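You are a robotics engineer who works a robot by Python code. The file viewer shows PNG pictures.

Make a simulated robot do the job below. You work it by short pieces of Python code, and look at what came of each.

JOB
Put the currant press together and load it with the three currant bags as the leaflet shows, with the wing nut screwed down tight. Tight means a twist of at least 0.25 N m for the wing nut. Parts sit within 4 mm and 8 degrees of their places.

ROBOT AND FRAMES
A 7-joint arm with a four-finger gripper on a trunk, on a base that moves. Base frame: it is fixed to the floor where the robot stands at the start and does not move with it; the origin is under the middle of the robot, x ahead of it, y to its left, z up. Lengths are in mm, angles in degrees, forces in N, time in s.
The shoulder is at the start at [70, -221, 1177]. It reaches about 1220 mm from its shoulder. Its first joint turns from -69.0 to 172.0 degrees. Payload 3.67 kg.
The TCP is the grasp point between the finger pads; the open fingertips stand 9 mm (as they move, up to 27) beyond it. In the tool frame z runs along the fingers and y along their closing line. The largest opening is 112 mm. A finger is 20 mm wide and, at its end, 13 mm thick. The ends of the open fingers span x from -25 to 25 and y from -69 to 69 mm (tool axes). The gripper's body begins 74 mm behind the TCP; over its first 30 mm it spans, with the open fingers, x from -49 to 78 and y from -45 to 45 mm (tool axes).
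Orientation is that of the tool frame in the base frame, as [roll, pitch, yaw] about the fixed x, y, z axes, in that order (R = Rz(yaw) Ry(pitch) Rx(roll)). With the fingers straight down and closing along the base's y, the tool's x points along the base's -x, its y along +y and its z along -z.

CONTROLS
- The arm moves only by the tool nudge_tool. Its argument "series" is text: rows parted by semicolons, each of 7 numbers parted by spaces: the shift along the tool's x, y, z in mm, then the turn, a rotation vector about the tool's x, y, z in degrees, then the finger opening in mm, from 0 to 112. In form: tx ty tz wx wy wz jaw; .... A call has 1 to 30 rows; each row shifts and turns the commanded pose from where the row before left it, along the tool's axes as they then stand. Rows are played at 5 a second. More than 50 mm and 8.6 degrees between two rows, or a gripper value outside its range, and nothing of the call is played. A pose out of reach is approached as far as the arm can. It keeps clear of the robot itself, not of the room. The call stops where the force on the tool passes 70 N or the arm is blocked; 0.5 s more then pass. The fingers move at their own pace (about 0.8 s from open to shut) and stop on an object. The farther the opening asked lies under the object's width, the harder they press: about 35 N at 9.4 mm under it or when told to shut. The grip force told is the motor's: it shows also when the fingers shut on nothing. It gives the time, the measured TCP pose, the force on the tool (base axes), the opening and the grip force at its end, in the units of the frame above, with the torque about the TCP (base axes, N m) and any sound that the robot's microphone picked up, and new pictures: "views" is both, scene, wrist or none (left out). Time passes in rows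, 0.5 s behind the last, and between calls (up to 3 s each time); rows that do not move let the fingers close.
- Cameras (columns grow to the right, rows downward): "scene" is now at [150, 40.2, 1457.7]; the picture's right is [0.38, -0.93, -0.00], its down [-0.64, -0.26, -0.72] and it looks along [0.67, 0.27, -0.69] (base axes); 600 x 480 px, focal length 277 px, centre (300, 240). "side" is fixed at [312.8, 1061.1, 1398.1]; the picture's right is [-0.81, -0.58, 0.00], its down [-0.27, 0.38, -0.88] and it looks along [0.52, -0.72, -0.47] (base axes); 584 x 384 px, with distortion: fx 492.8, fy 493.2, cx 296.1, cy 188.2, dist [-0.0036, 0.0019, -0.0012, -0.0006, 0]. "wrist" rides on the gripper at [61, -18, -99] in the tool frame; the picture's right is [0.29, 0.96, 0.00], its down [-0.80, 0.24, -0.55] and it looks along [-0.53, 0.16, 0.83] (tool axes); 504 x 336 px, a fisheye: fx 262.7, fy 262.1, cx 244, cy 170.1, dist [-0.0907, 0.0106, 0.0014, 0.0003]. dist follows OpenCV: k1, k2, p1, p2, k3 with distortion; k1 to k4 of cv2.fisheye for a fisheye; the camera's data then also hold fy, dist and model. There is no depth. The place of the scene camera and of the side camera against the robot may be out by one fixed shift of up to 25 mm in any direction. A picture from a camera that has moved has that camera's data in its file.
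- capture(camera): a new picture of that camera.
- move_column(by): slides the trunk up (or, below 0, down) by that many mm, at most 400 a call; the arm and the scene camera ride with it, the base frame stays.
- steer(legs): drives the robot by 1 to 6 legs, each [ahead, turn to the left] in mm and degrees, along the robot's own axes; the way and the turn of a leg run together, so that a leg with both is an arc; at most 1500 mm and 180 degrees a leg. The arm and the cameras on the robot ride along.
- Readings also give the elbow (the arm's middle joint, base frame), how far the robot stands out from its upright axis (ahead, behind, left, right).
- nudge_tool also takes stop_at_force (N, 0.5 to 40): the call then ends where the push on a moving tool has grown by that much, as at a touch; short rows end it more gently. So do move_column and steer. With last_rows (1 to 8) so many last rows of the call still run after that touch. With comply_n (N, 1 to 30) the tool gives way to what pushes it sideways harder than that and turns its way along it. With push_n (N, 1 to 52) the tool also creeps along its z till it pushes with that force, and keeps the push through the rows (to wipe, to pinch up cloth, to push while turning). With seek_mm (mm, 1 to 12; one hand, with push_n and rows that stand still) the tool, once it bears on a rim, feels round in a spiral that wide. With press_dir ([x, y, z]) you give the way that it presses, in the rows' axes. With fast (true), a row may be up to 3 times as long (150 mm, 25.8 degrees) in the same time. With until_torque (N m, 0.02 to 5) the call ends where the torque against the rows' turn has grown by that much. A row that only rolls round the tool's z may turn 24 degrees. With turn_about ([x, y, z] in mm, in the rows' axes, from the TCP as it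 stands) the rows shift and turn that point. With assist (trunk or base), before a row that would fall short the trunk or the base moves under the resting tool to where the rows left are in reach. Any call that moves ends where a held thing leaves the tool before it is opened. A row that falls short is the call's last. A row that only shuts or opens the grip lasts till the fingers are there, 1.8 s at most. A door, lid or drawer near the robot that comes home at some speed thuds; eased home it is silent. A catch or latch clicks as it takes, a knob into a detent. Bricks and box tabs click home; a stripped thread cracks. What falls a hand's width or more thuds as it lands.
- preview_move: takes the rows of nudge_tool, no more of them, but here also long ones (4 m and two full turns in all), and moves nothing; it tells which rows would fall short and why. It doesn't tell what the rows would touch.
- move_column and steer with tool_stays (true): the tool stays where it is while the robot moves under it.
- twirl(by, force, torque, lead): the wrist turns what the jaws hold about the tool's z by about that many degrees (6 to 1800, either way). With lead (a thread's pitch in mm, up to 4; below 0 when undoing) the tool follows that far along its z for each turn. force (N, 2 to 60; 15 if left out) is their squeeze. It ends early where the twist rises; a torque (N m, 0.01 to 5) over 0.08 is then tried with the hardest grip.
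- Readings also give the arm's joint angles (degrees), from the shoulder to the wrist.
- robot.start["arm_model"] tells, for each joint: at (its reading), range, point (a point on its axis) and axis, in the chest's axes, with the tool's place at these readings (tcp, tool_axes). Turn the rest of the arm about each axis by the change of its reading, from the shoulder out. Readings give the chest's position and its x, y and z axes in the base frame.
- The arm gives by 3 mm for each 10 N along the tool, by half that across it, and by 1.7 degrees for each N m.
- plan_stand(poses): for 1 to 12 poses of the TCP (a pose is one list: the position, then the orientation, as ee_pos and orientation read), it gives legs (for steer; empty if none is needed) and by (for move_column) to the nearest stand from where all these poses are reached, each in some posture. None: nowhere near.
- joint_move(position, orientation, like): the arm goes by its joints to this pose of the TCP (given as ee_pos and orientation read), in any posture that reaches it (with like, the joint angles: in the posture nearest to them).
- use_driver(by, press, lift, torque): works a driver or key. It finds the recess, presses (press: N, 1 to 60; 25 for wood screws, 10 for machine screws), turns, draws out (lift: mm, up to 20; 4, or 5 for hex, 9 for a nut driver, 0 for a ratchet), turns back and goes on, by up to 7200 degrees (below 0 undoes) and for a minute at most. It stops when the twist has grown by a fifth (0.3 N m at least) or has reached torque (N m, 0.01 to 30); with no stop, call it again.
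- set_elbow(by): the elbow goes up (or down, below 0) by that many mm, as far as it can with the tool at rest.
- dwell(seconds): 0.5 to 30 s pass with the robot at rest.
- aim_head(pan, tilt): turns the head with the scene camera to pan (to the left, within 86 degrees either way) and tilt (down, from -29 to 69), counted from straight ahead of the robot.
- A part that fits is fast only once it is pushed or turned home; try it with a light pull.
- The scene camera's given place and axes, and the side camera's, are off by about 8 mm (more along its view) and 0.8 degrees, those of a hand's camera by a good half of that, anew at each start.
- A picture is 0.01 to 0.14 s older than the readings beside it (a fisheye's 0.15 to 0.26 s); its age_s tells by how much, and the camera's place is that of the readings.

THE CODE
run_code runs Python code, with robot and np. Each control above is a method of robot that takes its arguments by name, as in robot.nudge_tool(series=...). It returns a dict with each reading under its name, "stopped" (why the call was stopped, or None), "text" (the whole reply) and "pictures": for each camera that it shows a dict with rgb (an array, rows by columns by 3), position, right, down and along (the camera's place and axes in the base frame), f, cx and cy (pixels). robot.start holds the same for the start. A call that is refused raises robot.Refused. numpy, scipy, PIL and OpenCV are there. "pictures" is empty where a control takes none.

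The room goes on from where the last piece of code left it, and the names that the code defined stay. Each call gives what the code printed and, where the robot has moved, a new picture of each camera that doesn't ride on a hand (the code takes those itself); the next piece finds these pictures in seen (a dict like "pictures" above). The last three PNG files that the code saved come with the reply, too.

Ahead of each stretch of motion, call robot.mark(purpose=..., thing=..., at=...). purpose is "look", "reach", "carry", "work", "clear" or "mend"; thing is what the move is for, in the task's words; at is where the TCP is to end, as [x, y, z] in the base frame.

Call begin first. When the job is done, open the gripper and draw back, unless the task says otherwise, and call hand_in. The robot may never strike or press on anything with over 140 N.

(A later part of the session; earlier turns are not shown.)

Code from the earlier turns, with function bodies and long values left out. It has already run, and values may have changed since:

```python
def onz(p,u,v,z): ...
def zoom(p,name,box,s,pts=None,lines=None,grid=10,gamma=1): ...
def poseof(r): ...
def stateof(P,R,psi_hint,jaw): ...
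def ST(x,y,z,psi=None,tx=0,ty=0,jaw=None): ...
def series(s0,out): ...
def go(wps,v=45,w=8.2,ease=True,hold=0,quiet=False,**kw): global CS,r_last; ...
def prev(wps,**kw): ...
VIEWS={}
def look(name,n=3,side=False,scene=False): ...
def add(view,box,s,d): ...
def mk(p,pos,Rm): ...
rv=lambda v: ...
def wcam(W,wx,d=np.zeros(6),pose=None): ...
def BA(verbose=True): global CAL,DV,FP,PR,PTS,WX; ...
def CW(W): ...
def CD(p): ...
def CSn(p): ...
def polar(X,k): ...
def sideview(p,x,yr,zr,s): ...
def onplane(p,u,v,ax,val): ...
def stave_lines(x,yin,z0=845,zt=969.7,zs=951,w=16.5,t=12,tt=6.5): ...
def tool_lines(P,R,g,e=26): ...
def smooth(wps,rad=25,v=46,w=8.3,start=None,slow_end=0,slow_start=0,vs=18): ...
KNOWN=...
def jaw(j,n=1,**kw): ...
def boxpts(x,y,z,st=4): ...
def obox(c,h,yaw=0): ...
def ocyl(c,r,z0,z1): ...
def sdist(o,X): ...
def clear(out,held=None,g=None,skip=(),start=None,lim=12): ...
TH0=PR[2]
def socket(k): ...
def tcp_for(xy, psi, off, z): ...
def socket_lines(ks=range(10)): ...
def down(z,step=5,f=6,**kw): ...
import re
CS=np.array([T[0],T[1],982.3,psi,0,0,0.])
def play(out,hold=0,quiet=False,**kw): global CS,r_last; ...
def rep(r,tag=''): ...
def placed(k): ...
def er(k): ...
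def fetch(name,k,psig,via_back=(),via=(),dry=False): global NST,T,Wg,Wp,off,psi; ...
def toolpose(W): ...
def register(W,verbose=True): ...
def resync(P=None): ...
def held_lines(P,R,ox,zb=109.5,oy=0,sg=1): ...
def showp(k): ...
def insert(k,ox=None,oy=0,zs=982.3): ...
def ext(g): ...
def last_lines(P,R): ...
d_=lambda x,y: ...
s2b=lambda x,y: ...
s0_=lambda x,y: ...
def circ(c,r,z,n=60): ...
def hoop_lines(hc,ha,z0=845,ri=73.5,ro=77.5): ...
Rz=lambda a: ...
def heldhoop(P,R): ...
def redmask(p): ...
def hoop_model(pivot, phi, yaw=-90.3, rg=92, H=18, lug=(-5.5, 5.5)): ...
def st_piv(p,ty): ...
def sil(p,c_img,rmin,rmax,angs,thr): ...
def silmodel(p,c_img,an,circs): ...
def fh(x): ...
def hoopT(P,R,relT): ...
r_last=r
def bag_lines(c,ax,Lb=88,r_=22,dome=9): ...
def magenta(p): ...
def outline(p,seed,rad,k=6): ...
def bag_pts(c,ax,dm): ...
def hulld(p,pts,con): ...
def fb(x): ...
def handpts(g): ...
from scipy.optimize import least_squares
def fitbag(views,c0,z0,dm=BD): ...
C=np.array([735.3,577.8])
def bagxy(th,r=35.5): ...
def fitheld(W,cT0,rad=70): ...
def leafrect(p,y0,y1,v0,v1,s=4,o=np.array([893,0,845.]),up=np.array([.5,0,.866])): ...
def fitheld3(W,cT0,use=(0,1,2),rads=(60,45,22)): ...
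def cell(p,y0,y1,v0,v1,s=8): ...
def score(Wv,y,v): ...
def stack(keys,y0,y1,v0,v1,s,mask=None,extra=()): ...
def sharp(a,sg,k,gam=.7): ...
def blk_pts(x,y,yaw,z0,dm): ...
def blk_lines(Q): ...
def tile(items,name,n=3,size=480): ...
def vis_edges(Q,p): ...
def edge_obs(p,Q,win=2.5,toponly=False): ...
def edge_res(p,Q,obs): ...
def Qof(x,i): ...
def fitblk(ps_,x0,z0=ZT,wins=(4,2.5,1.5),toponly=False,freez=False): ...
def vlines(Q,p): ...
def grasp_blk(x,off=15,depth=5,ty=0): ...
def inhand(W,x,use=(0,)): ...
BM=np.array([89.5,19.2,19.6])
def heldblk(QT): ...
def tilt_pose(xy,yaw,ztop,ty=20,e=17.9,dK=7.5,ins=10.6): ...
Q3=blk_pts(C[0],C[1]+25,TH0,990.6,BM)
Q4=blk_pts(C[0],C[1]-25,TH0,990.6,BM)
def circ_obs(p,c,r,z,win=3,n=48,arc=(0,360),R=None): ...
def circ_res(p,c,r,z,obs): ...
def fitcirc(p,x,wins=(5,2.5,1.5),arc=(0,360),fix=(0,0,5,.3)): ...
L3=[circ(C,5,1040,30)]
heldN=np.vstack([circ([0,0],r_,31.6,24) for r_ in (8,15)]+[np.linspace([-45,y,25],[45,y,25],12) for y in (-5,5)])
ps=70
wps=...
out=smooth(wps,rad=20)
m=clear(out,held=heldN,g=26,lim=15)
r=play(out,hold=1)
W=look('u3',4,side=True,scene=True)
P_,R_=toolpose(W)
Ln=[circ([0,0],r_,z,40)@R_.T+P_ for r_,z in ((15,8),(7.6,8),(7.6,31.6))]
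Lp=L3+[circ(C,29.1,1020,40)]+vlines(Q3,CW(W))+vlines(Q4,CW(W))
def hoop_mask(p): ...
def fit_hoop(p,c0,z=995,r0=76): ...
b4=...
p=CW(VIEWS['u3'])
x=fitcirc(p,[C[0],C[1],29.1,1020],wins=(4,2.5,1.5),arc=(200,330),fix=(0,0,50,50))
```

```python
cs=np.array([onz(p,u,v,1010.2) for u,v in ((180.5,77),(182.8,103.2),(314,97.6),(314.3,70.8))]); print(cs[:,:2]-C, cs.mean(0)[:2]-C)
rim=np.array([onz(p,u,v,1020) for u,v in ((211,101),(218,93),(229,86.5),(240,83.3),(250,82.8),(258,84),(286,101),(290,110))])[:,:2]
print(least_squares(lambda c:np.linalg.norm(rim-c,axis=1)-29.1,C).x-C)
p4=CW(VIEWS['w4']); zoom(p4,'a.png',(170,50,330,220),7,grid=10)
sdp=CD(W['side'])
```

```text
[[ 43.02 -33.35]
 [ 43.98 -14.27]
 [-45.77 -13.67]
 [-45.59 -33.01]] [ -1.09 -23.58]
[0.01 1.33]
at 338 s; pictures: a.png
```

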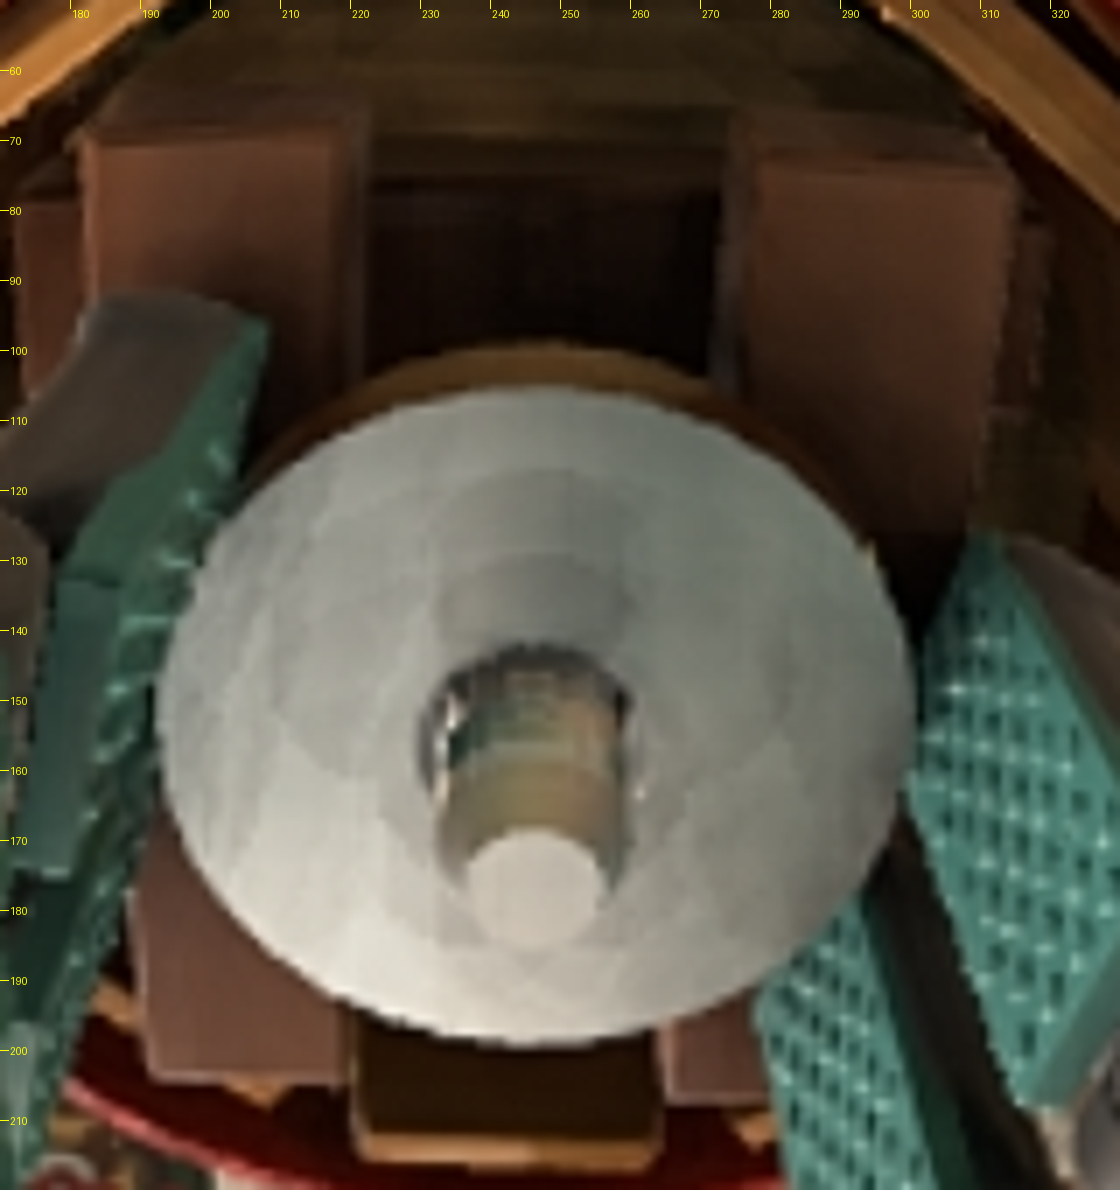

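```python
CS[:3]=P_+[1.0,-1.2,0]
tx_,ty_=C[0]-.2,C[1]
zs=[1075,1073,1070.5,1068,1065.5,1063,1060.5,1058,1055.5]
out=[ST(tx_,ty_,z,70,0,0,10) for z in zs]
robot.mark(purpose='carry',thing='wing nut',at=[735,578,1063])
r=play(out,stop_at_force=4)
W=look('u4',4,side=True,scene=True); P_,R_=toolpose(W); print(P_,P_[:2]-C)
Ln=[circ([0,0],r_,z,40)@R_.T+P_ for r_,z in ((15,8),(7.6,8))]
zoom(CW(W),'a.png',(110,20,390,260),4.5,grid=50,lines=Ln+[circ(C,29.1,1020,40)]+vlines(Q4,CW(W)))
zoom(CD(W['side']),'b.png',(225,165,305,245),12,grid=50)
```

```text
t 340.3 stopped in row 7: the force on the tool changed by as much a | meas [ 734.6  577.1 1063.4   69.8    0.3   -0.1   26.1] d [-0.5 -0.7  0.  -0.2  0.3 -0.1] F [3.6, 0.8, -2.3] T [0.05, -0.01, -0.03] grip 34.9 J [112, 15, 78, 105, 109, 79, -162]
[ 734.74  577.31 1063.53] [-0.56 -0.49]
at 340 s; pictures: scene, side, a.png, b.png
```

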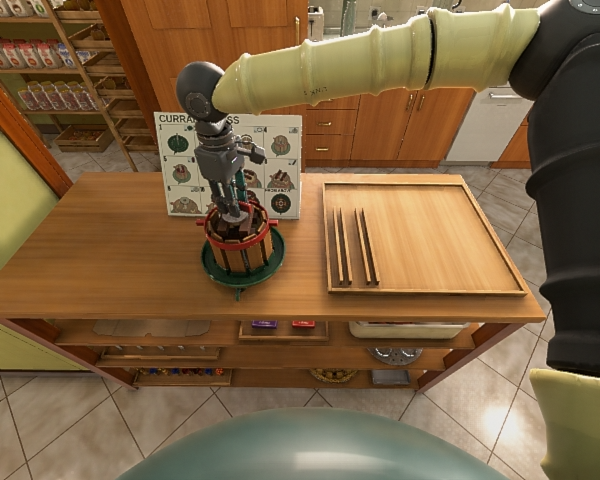

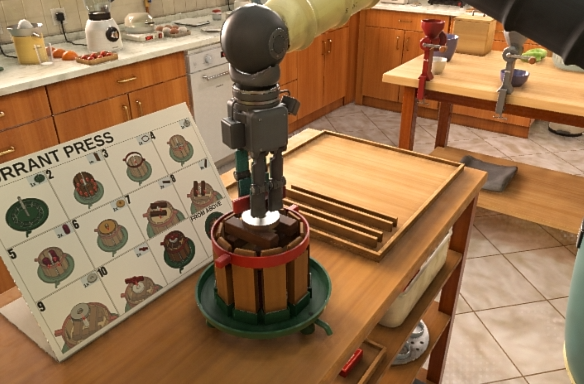

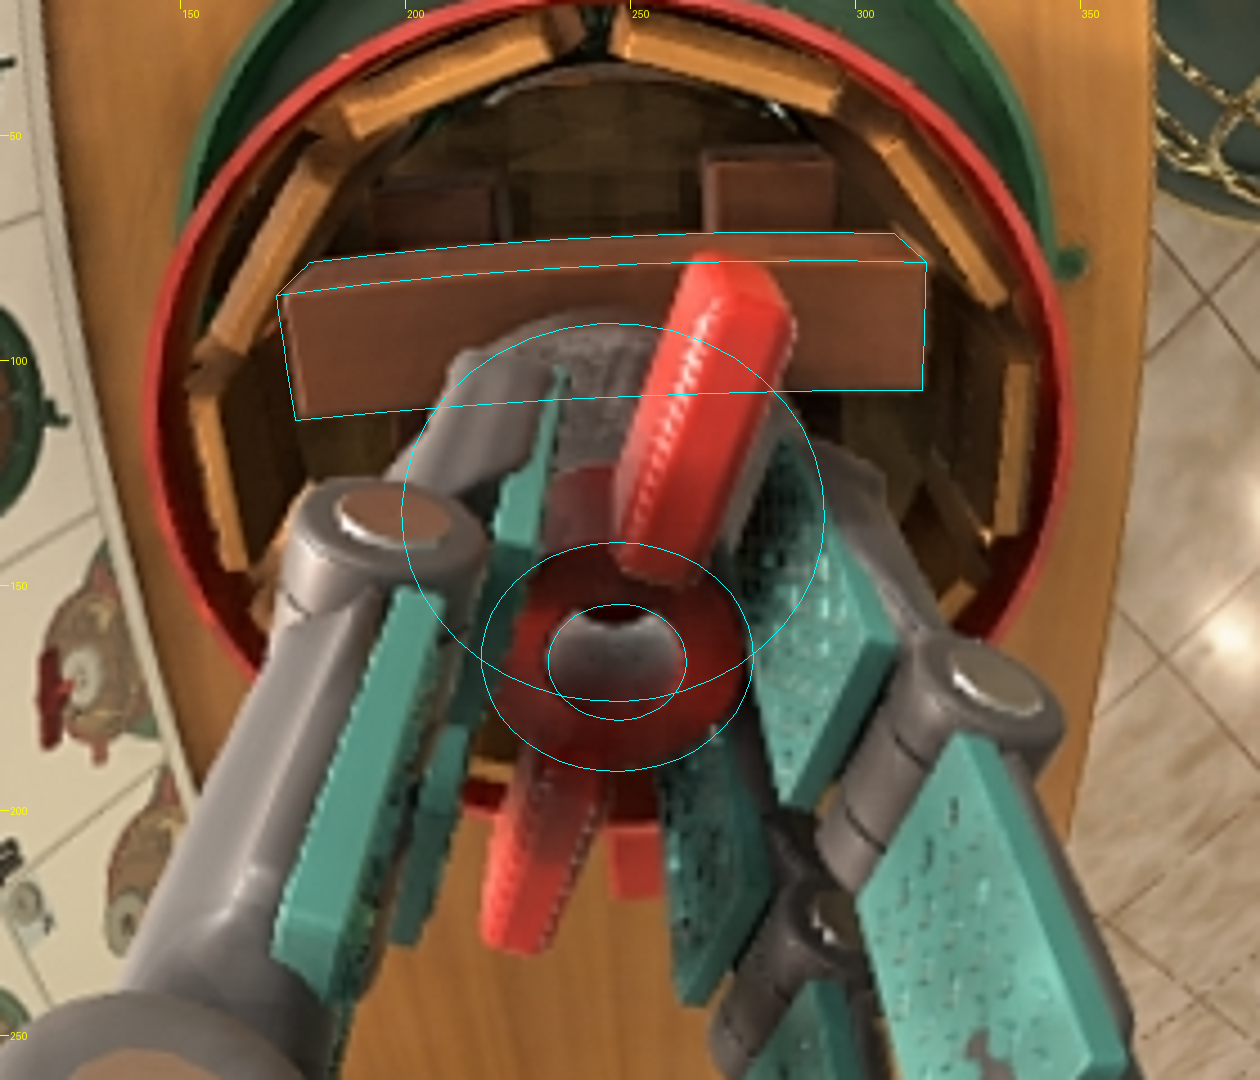

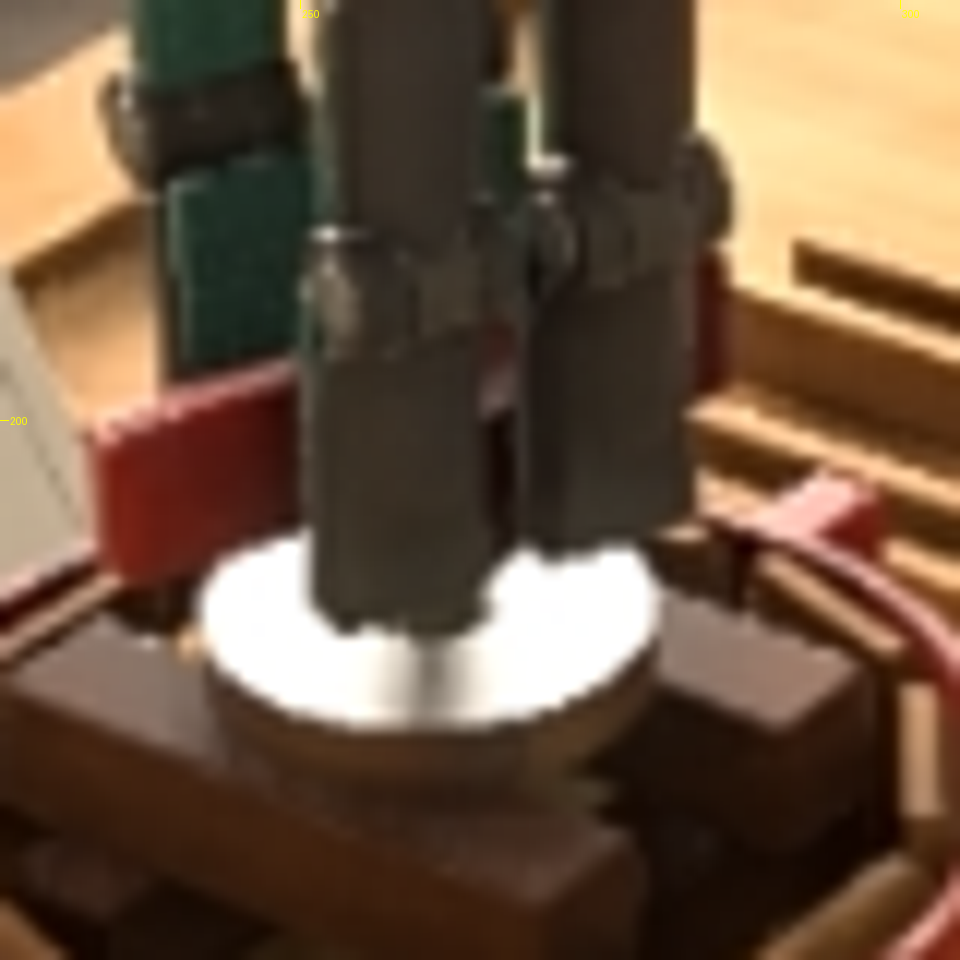

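```python
robot.mark(purpose='work',thing='wing nut',at=[735,578,1060])
r=play([CS+[.6,.1,0,0,0,0,0]])
def roll(deg,n,j,**kw):
    global r_last
    r=robot.nudge_tool(series='; '.join(['0 0 0 0 0 %.3f %.1f'%(deg/n,j)]*n),**kw); r_last=r
    P,R=poseof(r); m=stateof(P,R,CS[3]-deg*(0.5 if r['stopped'] else 1),j)
    print('t',r['time_s'],r['stopped'],'| meas',m.round(1),'F',r['wrist_force'],'T',r['torque'],'grip',r['grip_width'],r['grip_force'],'J',np.round(r['joint angles']).astype(int).tolist())
    extra=[l for l in r['text'].split('\n') if l.split(':')[0] not in KNOWN and not l.startswith(('stopped','mean force'))]
    if extra: print('  >>',extra)
    CS[3]=m[3] if r['stopped'] else CS[3]-deg; CS[6]=j
    return r,m
r,m=roll(360,18,10,push_n=3,until_torque=0.15)
W=look('u5',4,side=True,scene=True); P_,R_=toolpose(W); print(P_,P_[:2]-C)
Ln=[circ([0,0],r_,z,40)@R_.T+P_ for r_,z in ((15,8),(7.6,8))]
zoom(CW(W),'a.png',(110,20,390,260),4.5,grid=50,lines=Ln+[circ(C,29.1,1020,40)]+vlines(Q4,CW(W)))
sd=CD(W['side'])
zoom(sd,'b.png',(205,170,325,290),9,grid=50,lines=vlines(Q3,sd))
```

```text
t 340.6  | meas [ 734.6  577.1 1063.4   69.8    0.3   -0.1   26.1] d [-1.1 -0.8  0.  -0.2  0.3 -0.1] F [-0.6, 0.1, -2.5] T [0.03, 0.03, -0.04] grip 34.8 J [112, 15, 78, 105, 109, 79, -162]
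t 345.8 None | meas [ 734.2  578.4 1061.8 -290.2    0.1    0.    10. ] F [-0.1, -0.6, 1.0] T [-0.03, 0.01, 0.04] grip 25.6 34.8 J [149, -10, 36, 105, 165, 45, 158]
[ 734.99  578.2  1060.69] [-0.31  0.4 ]
at 346 s; pictures: scene, side, a.png, b.png
```

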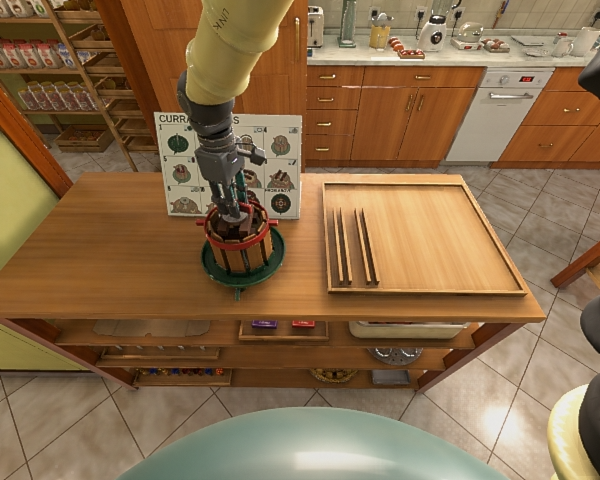

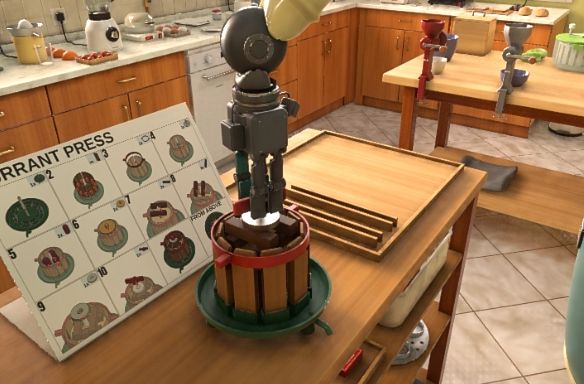

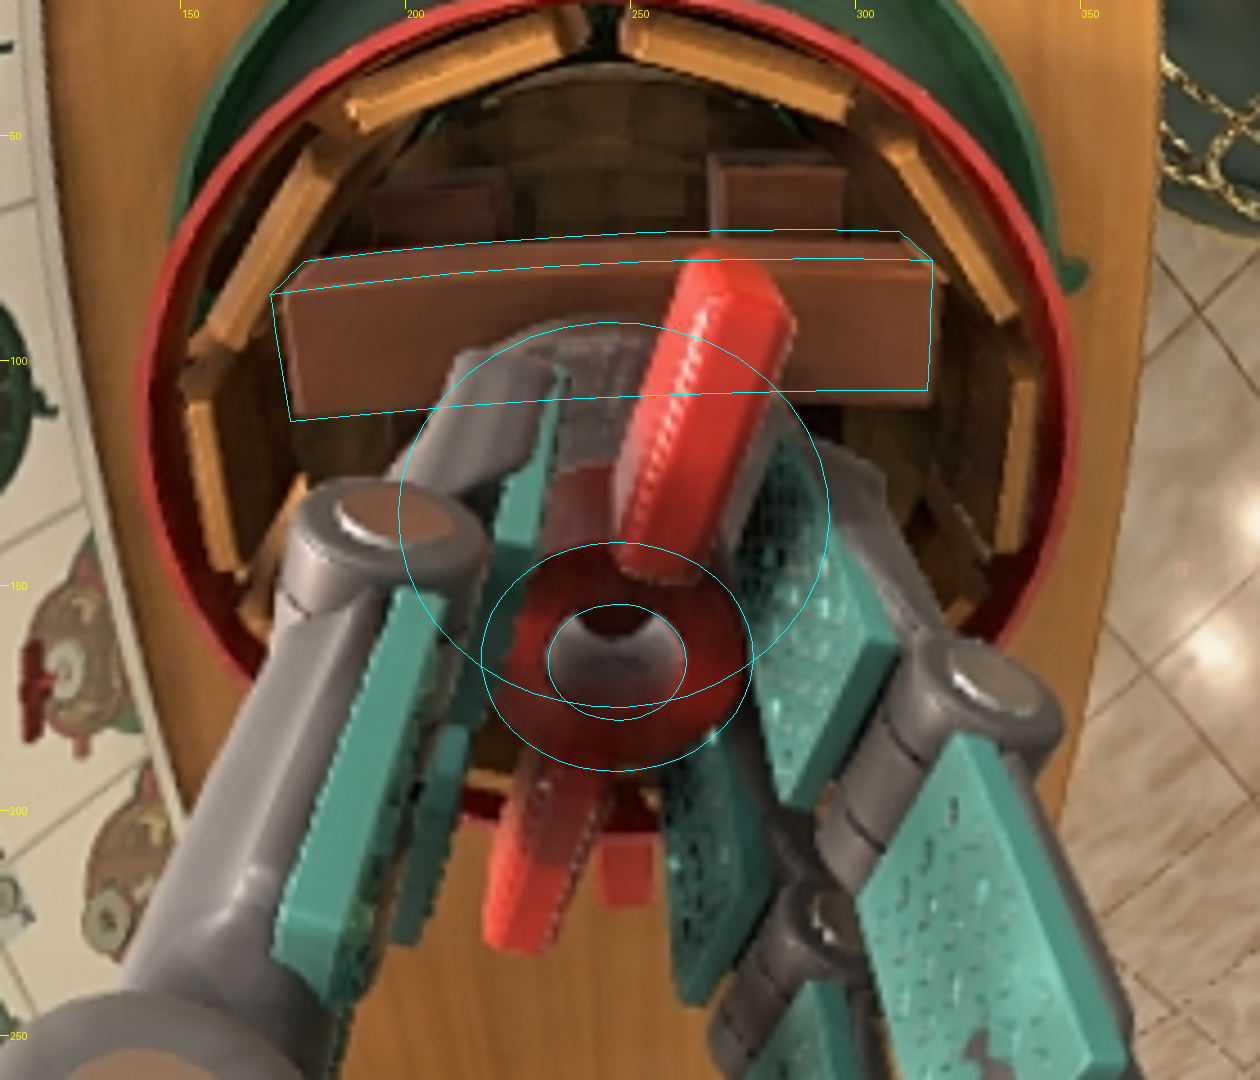

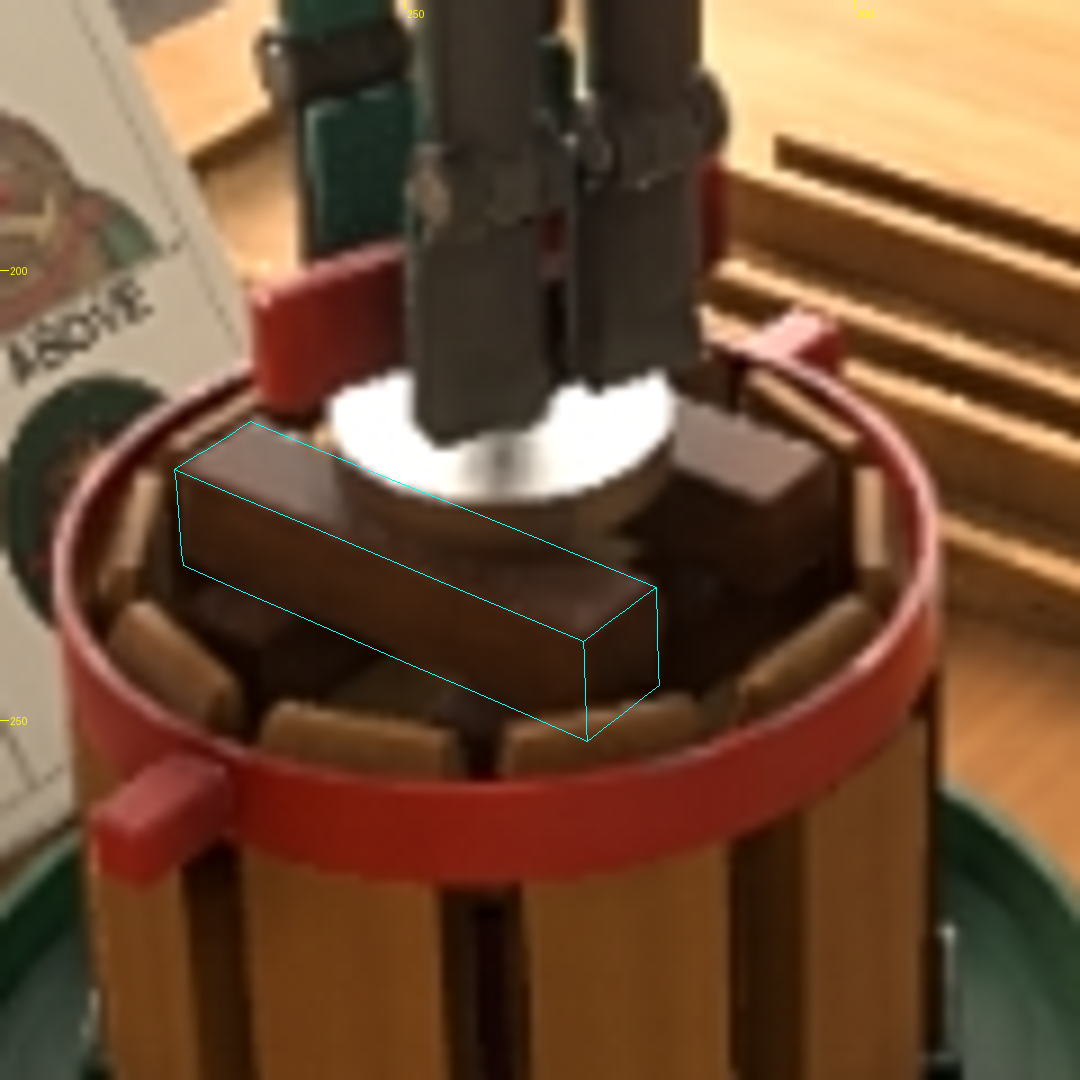

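```python
robot.mark(purpose='work',thing='wing nut',at=[735,578,1061])
CS[:3]=P_
def back(deg=360,n=15,jo=104,jc=33):
    global r_last
    rows=['0 0 0 0 0 0 %d'%jo]+['0 0 0 0 0 %.3f %d'%(-deg/n,jo)]*n
    if jc: rows+=['0 0 0 0 0 0 %d'%jo,'0 0 0 0 0 0 %d'%jc]
    r=robot.nudge_tool(series='; '.join(rows)); r_last=r
    CS[3]+=deg; CS[6]=jc or jo; rep(r); return r
r=back(jc=None)
W=look('u6',4,side=True,scene=True); P_,R_=toolpose(W); print(P_,P_[:2]-C)
def nut_lines(c,zb,hd):
    e=np.array([np.cos(np.radians(hd)),np.sin(np.radians(hd)),0]); t=np.array([-e[1],e[0],0]); o=np.r_[c,zb]
    L=[circ(c,15,zb+23.5,40),circ(c,7.6,zb+23.5,30)]
    for s in (1,-1): L.append(np.array([o+s*e*a+t*b+[0,0,27] for a,b in ((14,4.5),(44,4.5),(44,-4.5),(14,-4.5),(14,4.5))]))
    return L
zoom(CW(W),'a.png',(110,20,390,260),4.5,grid=50,lines=nut_lines(C,1029.3,70)+[circ(C,29.1,1020,40)]+vlines(Q4,CW(W)))
sd=CD(W['side'])
zoom(sd,'b.png',(205,170,325,290),9,grid=50,lines=vlines(Q3,sd)+nut_lines(C,1029.3,70))
```

```text
t 350.0  | meas [ 734.2  578.9 1061.5   70.1    0.1   -0.2  104.4] d [-0.8  0.7  0.8  0.1  0.1 -0.2] F [-0.1, -0.4, -0.5] T [0.02, 0.01, 0.02] grip 0.0 J [106, 16, 84, 105, 104, 85, -161]
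[ 735.01  578.74 1060.35] [-0.29  0.94]
at 350 s; pictures: scene, side, a.png, b.png
```

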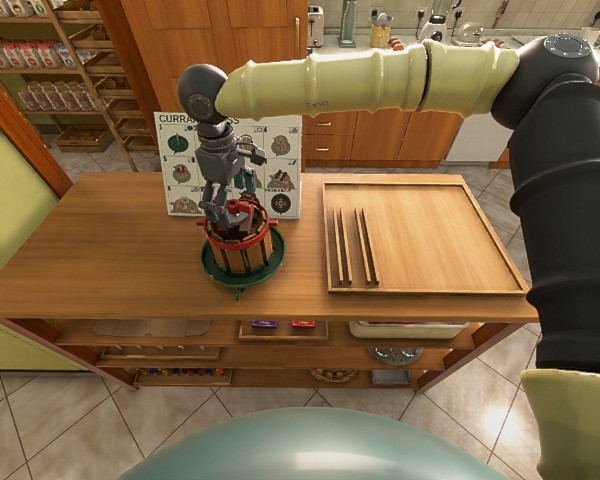

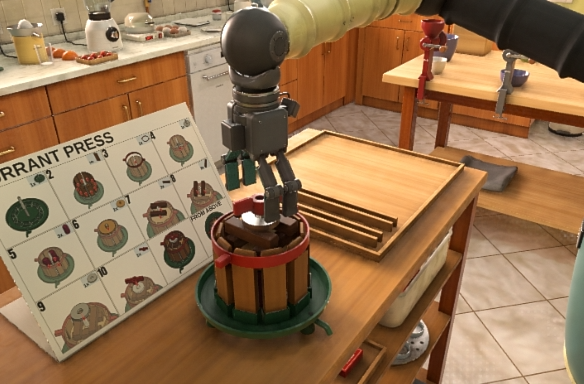

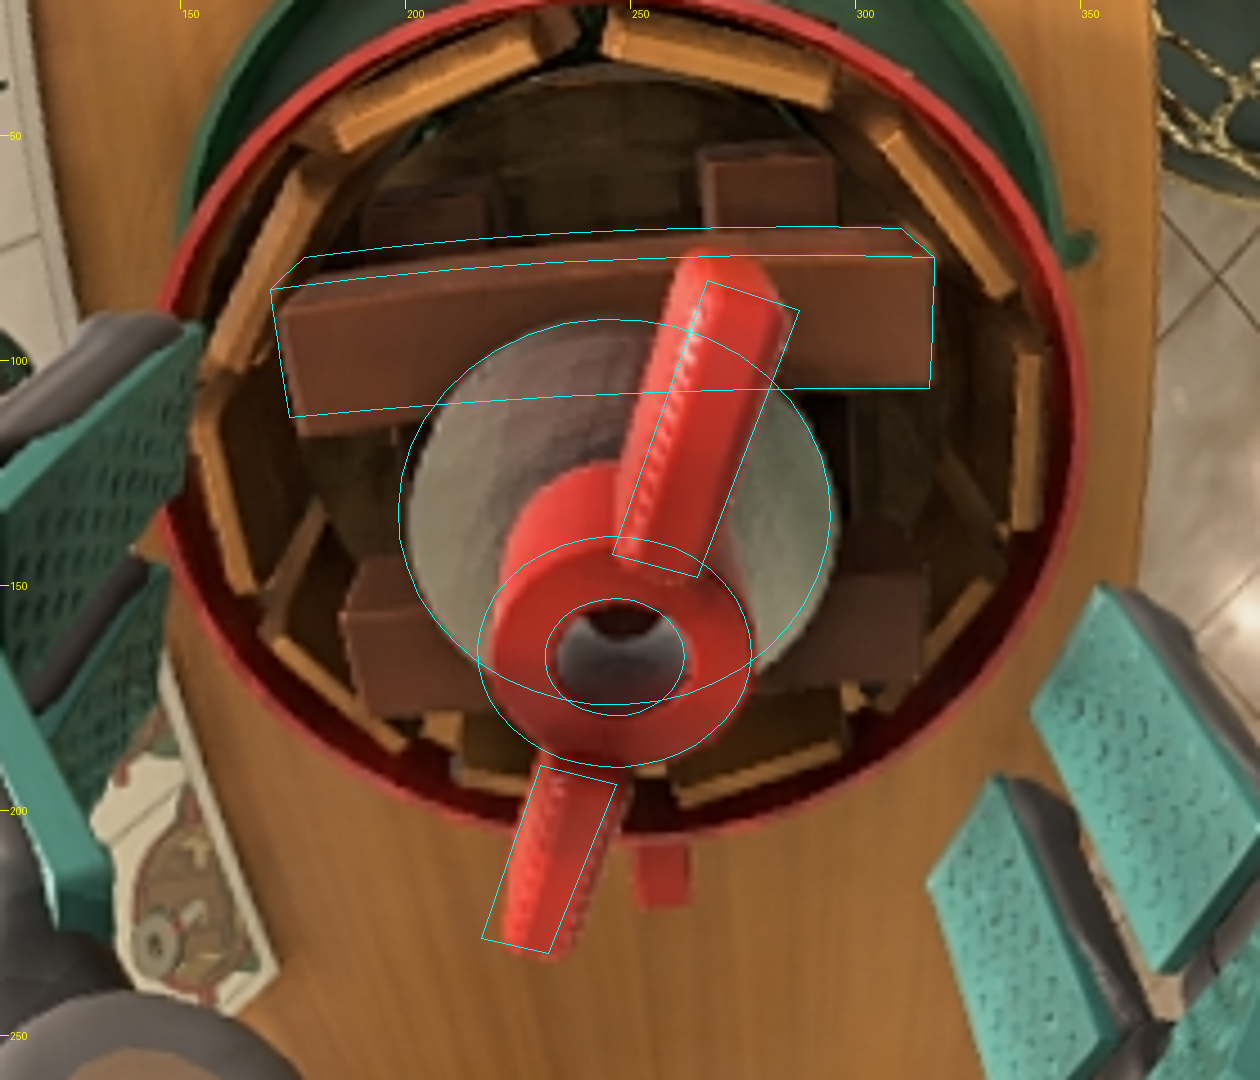

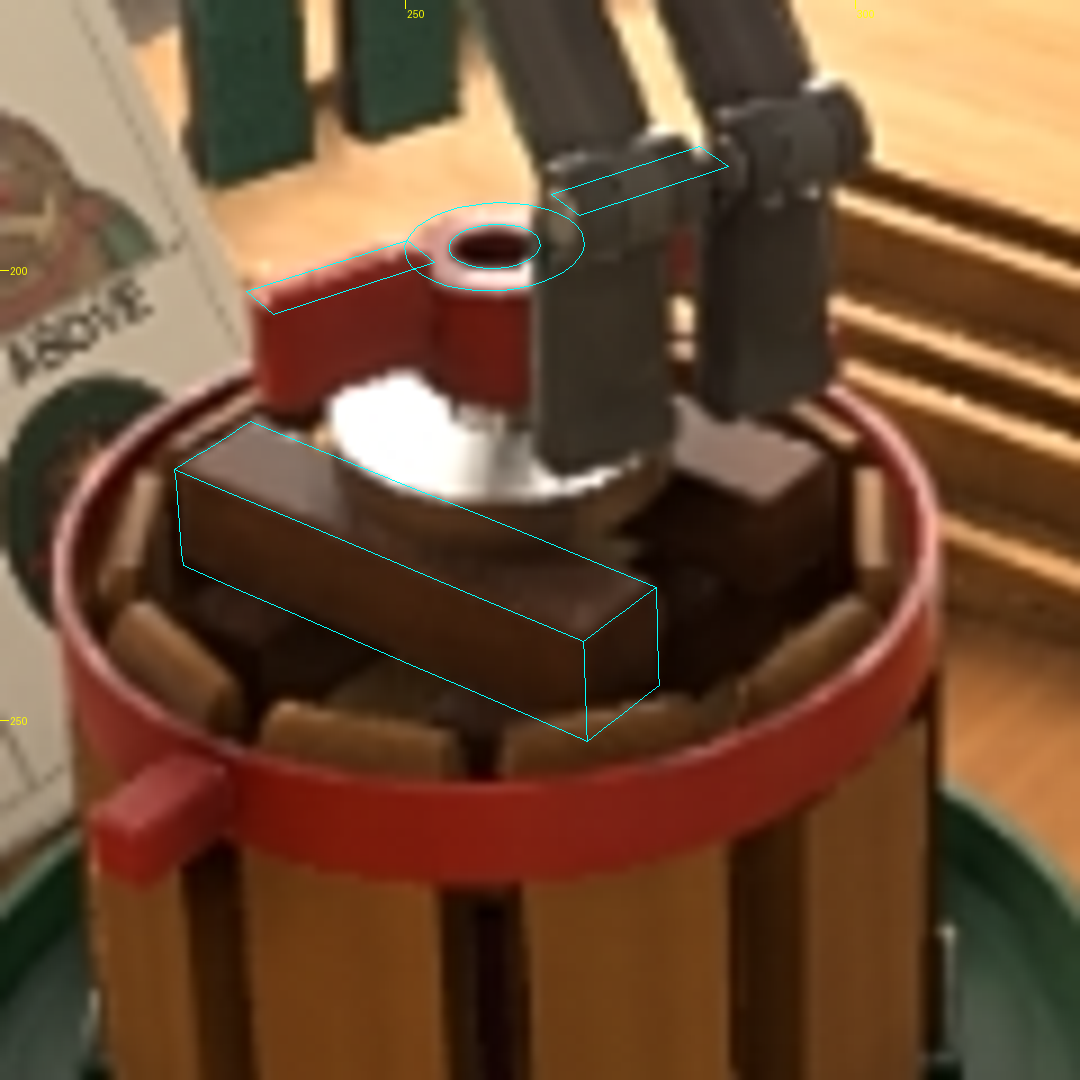

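```python
def fwd(deg=360,n=15,j=33,tq=0.12,close=True):
    global r_last
    rows=(['0 0 0 0 0 0 %d'%j] if close else [])+['0 0 0 0 0 %.3f %d'%(deg/n,j)]*n
    r=robot.nudge_tool(series='; '.join(rows),until_torque=tq); r_last=r
    P,R=poseof(r); hint=CS[3]-deg
    if r['stopped']:
        mm=re.search(r'row (\d+)',r['stopped']); hint=CS[3]-deg/n*(int(mm.group(1))-close-1) if mm else CS[3]-deg/2
    m=stateof(P,R,hint,j); CS[3]=m[3] if r['stopped'] else hint; CS[6]=j
    print('t',r['time_s'],r['stopped'],'| meas',m.round(1),'F',r['wrist_force'],'T',r['torque'],'grip',r['grip_width'],r['grip_force'],'J',np.round(r['joint angles']).astype(int).tolist())
    extra=[l for l in r['text'].split('\n') if l.split(':')[0] not in KNOWN and not l.startswith(('stopped','mean force'))]
    if extra: print('  >>',extra)
    return r
r=fwd()
W=look('u7',4,side=True,scene=True); P_,R_=toolpose(W); print(P_,P_[:2]-C)
zoom(CW(W),'a.png',(110,20,390,260),4.5,grid=50,lines=nut_lines(C,1026.5,CS[3]+22)+[circ(C,29.1,1020,40)]+vlines(Q4,CW(W)))
sd=CD(W['side'])
zoom(sd,'b.png',(205,170,325,290),9,grid=50,lines=vlines(Q3,sd)+nut_lines(C,1026.5,CS[3]+22))
```

```text
t 354.3 None | meas [ 734.4  578.7 1061.5 -290.     0.1   -0.4   33. ] F [0.0, 0.4, -0.1] T [0.0, -0.01, -0.02] grip 32.5 0.1 J [147, -8, 38, 105, 161, 45, 162]
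[ 734.67  578.58 1060.51] [-0.63  0.78]
at 354 s; pictures: scene, side, a.png, b.png
```

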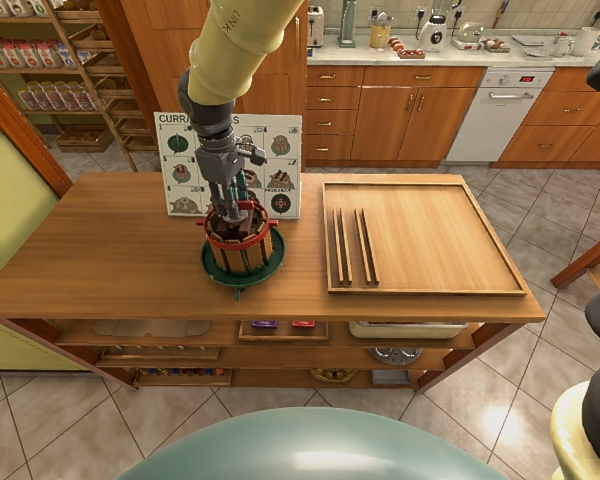

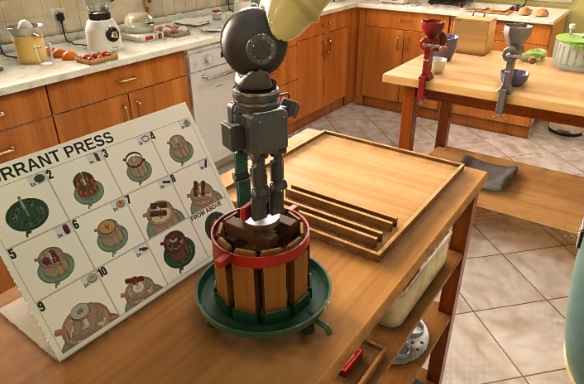

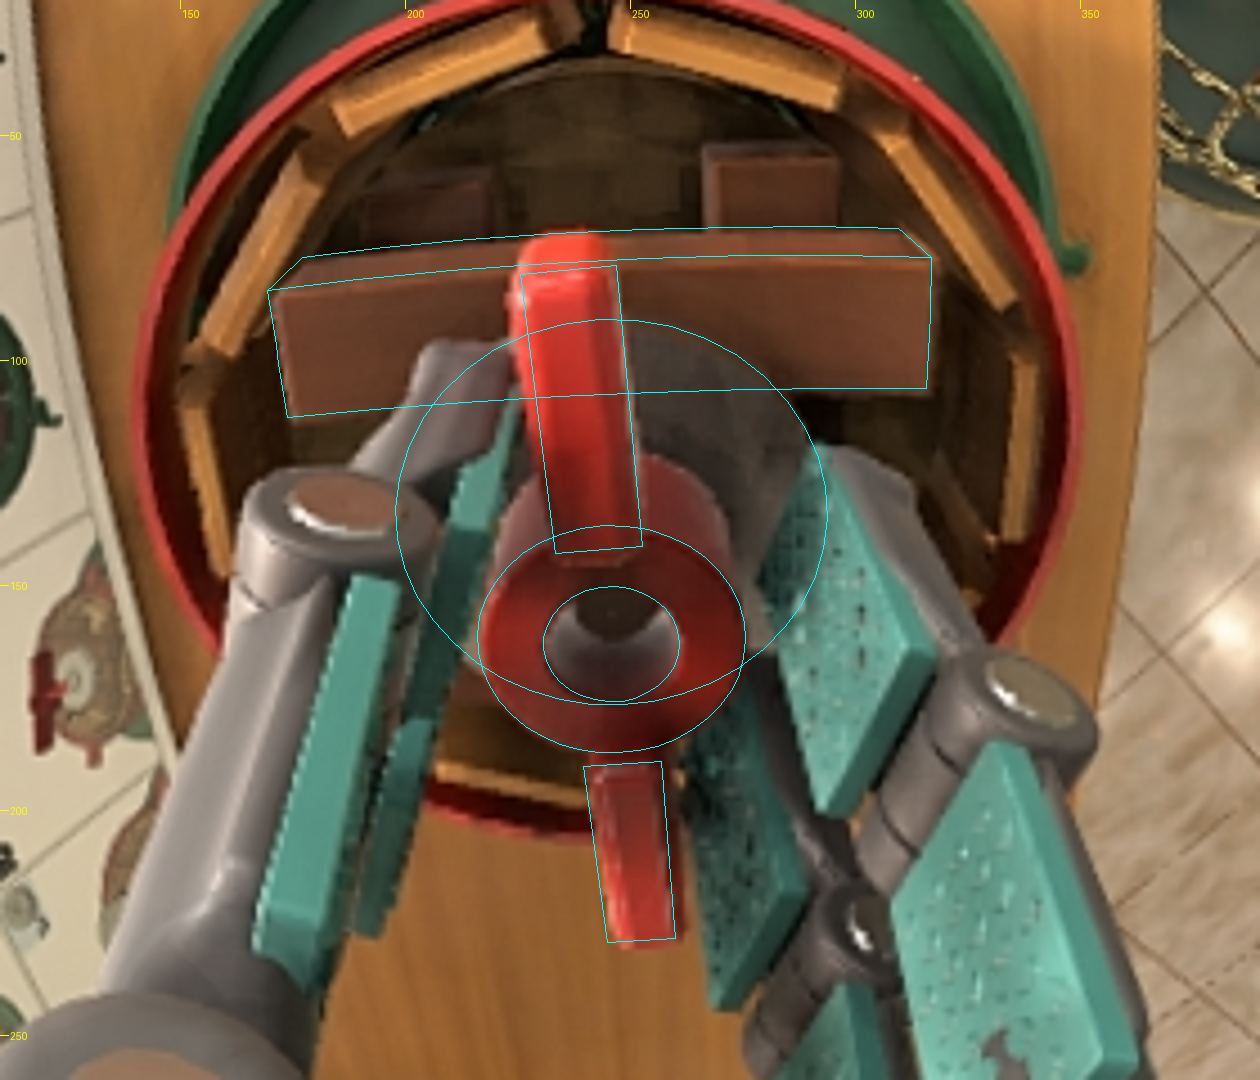

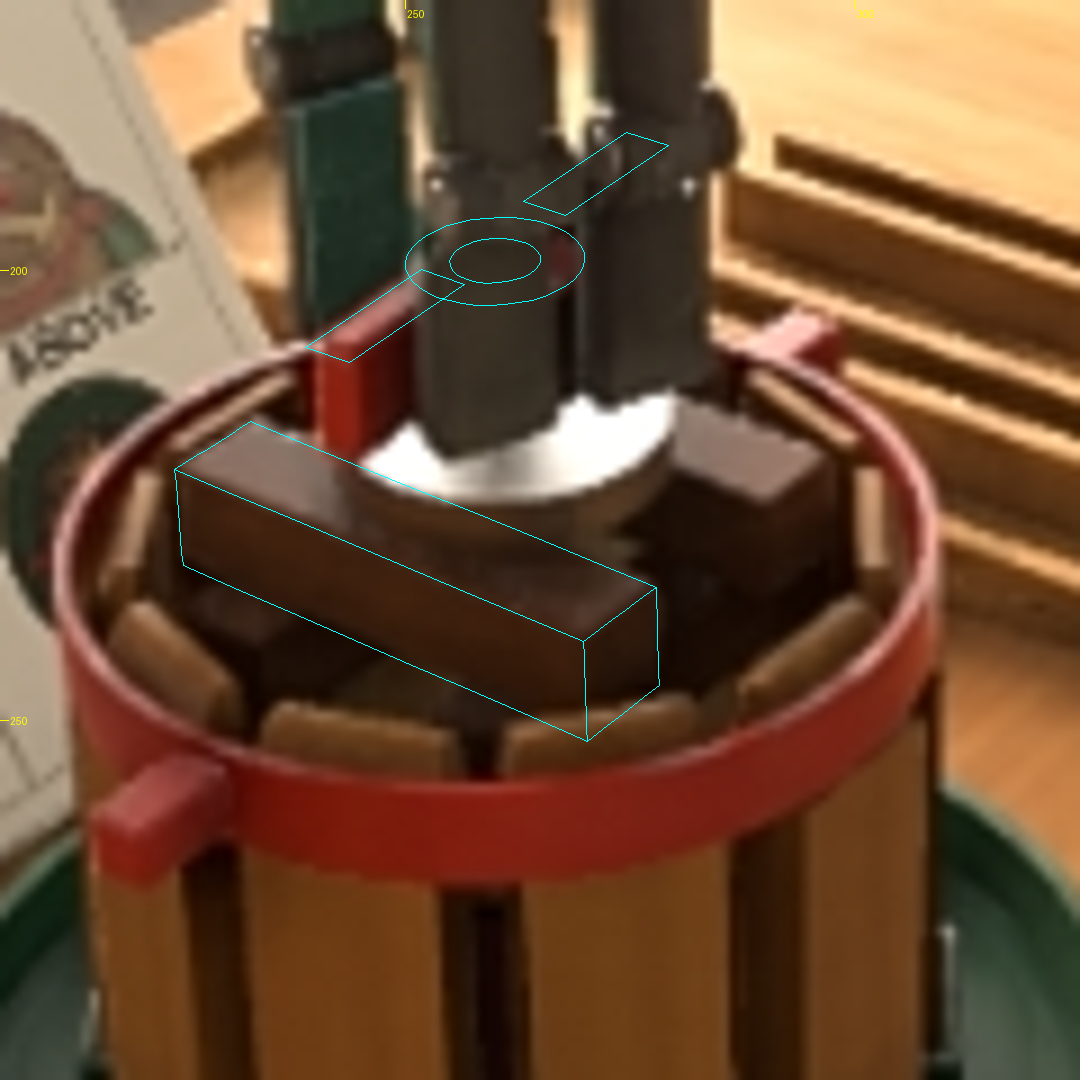

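```python
r=back(jc=None)
W=look('u8',6,side=True,scene=True); P_,R_=toolpose(W)
sd=CD(W['side'])
zoom(sd,'c.png',(235,180,295,240),16,grid=10,lines=nut_lines(C,1026.5,93)+[circ(C,15,1026.5,40),circ(C,15,1020,40)])
r=fwd()
W=look('u9',4,side=True,scene=True); P_,R_=toolpose(W); print(P_,P_[:2]-C)
zoom(CW(W),'a.png',(110,20,390,260),4.5,grid=50,lines=nut_lines(C,1023.5,CS[3]+23)+[circ(C,29.1,1020,40)]+vlines(Q4,CW(W)))
sd=CD(W['side'])
zoom(sd,'b.png',(205,170,325,290),9,grid=50,lines=vlines(Q3,sd)+nut_lines(C,1023.5,CS[3]+23))
```

```text
t 358.4  | meas [ 737.4  578.9 1060.2   70.1    0.1   -0.   103.7] d [ 2.4  0.7 -0.5  0.1  0.1 -0. ] F [0.9, -0.4, 0.2] T [0.03, -0.01, 0.01] grip 0.0 J [106, 16, 84, 105, 104, 85, -161]
t 362.6 None | meas [ 737.1  578.8 1060.1 -290.4    0.    -0.2   33. ] F [0.5, 0.5, 0.6] T [-0.01, 0.0, -0.01] grip 33.3 0.1 J [146, -8, 38, 105, 159, 46, 163]
[ 736.16  578.31 1059.41] [0.86 0.51]
at 363 s; pictures: scene, side, c.png, a.png, b.png
```

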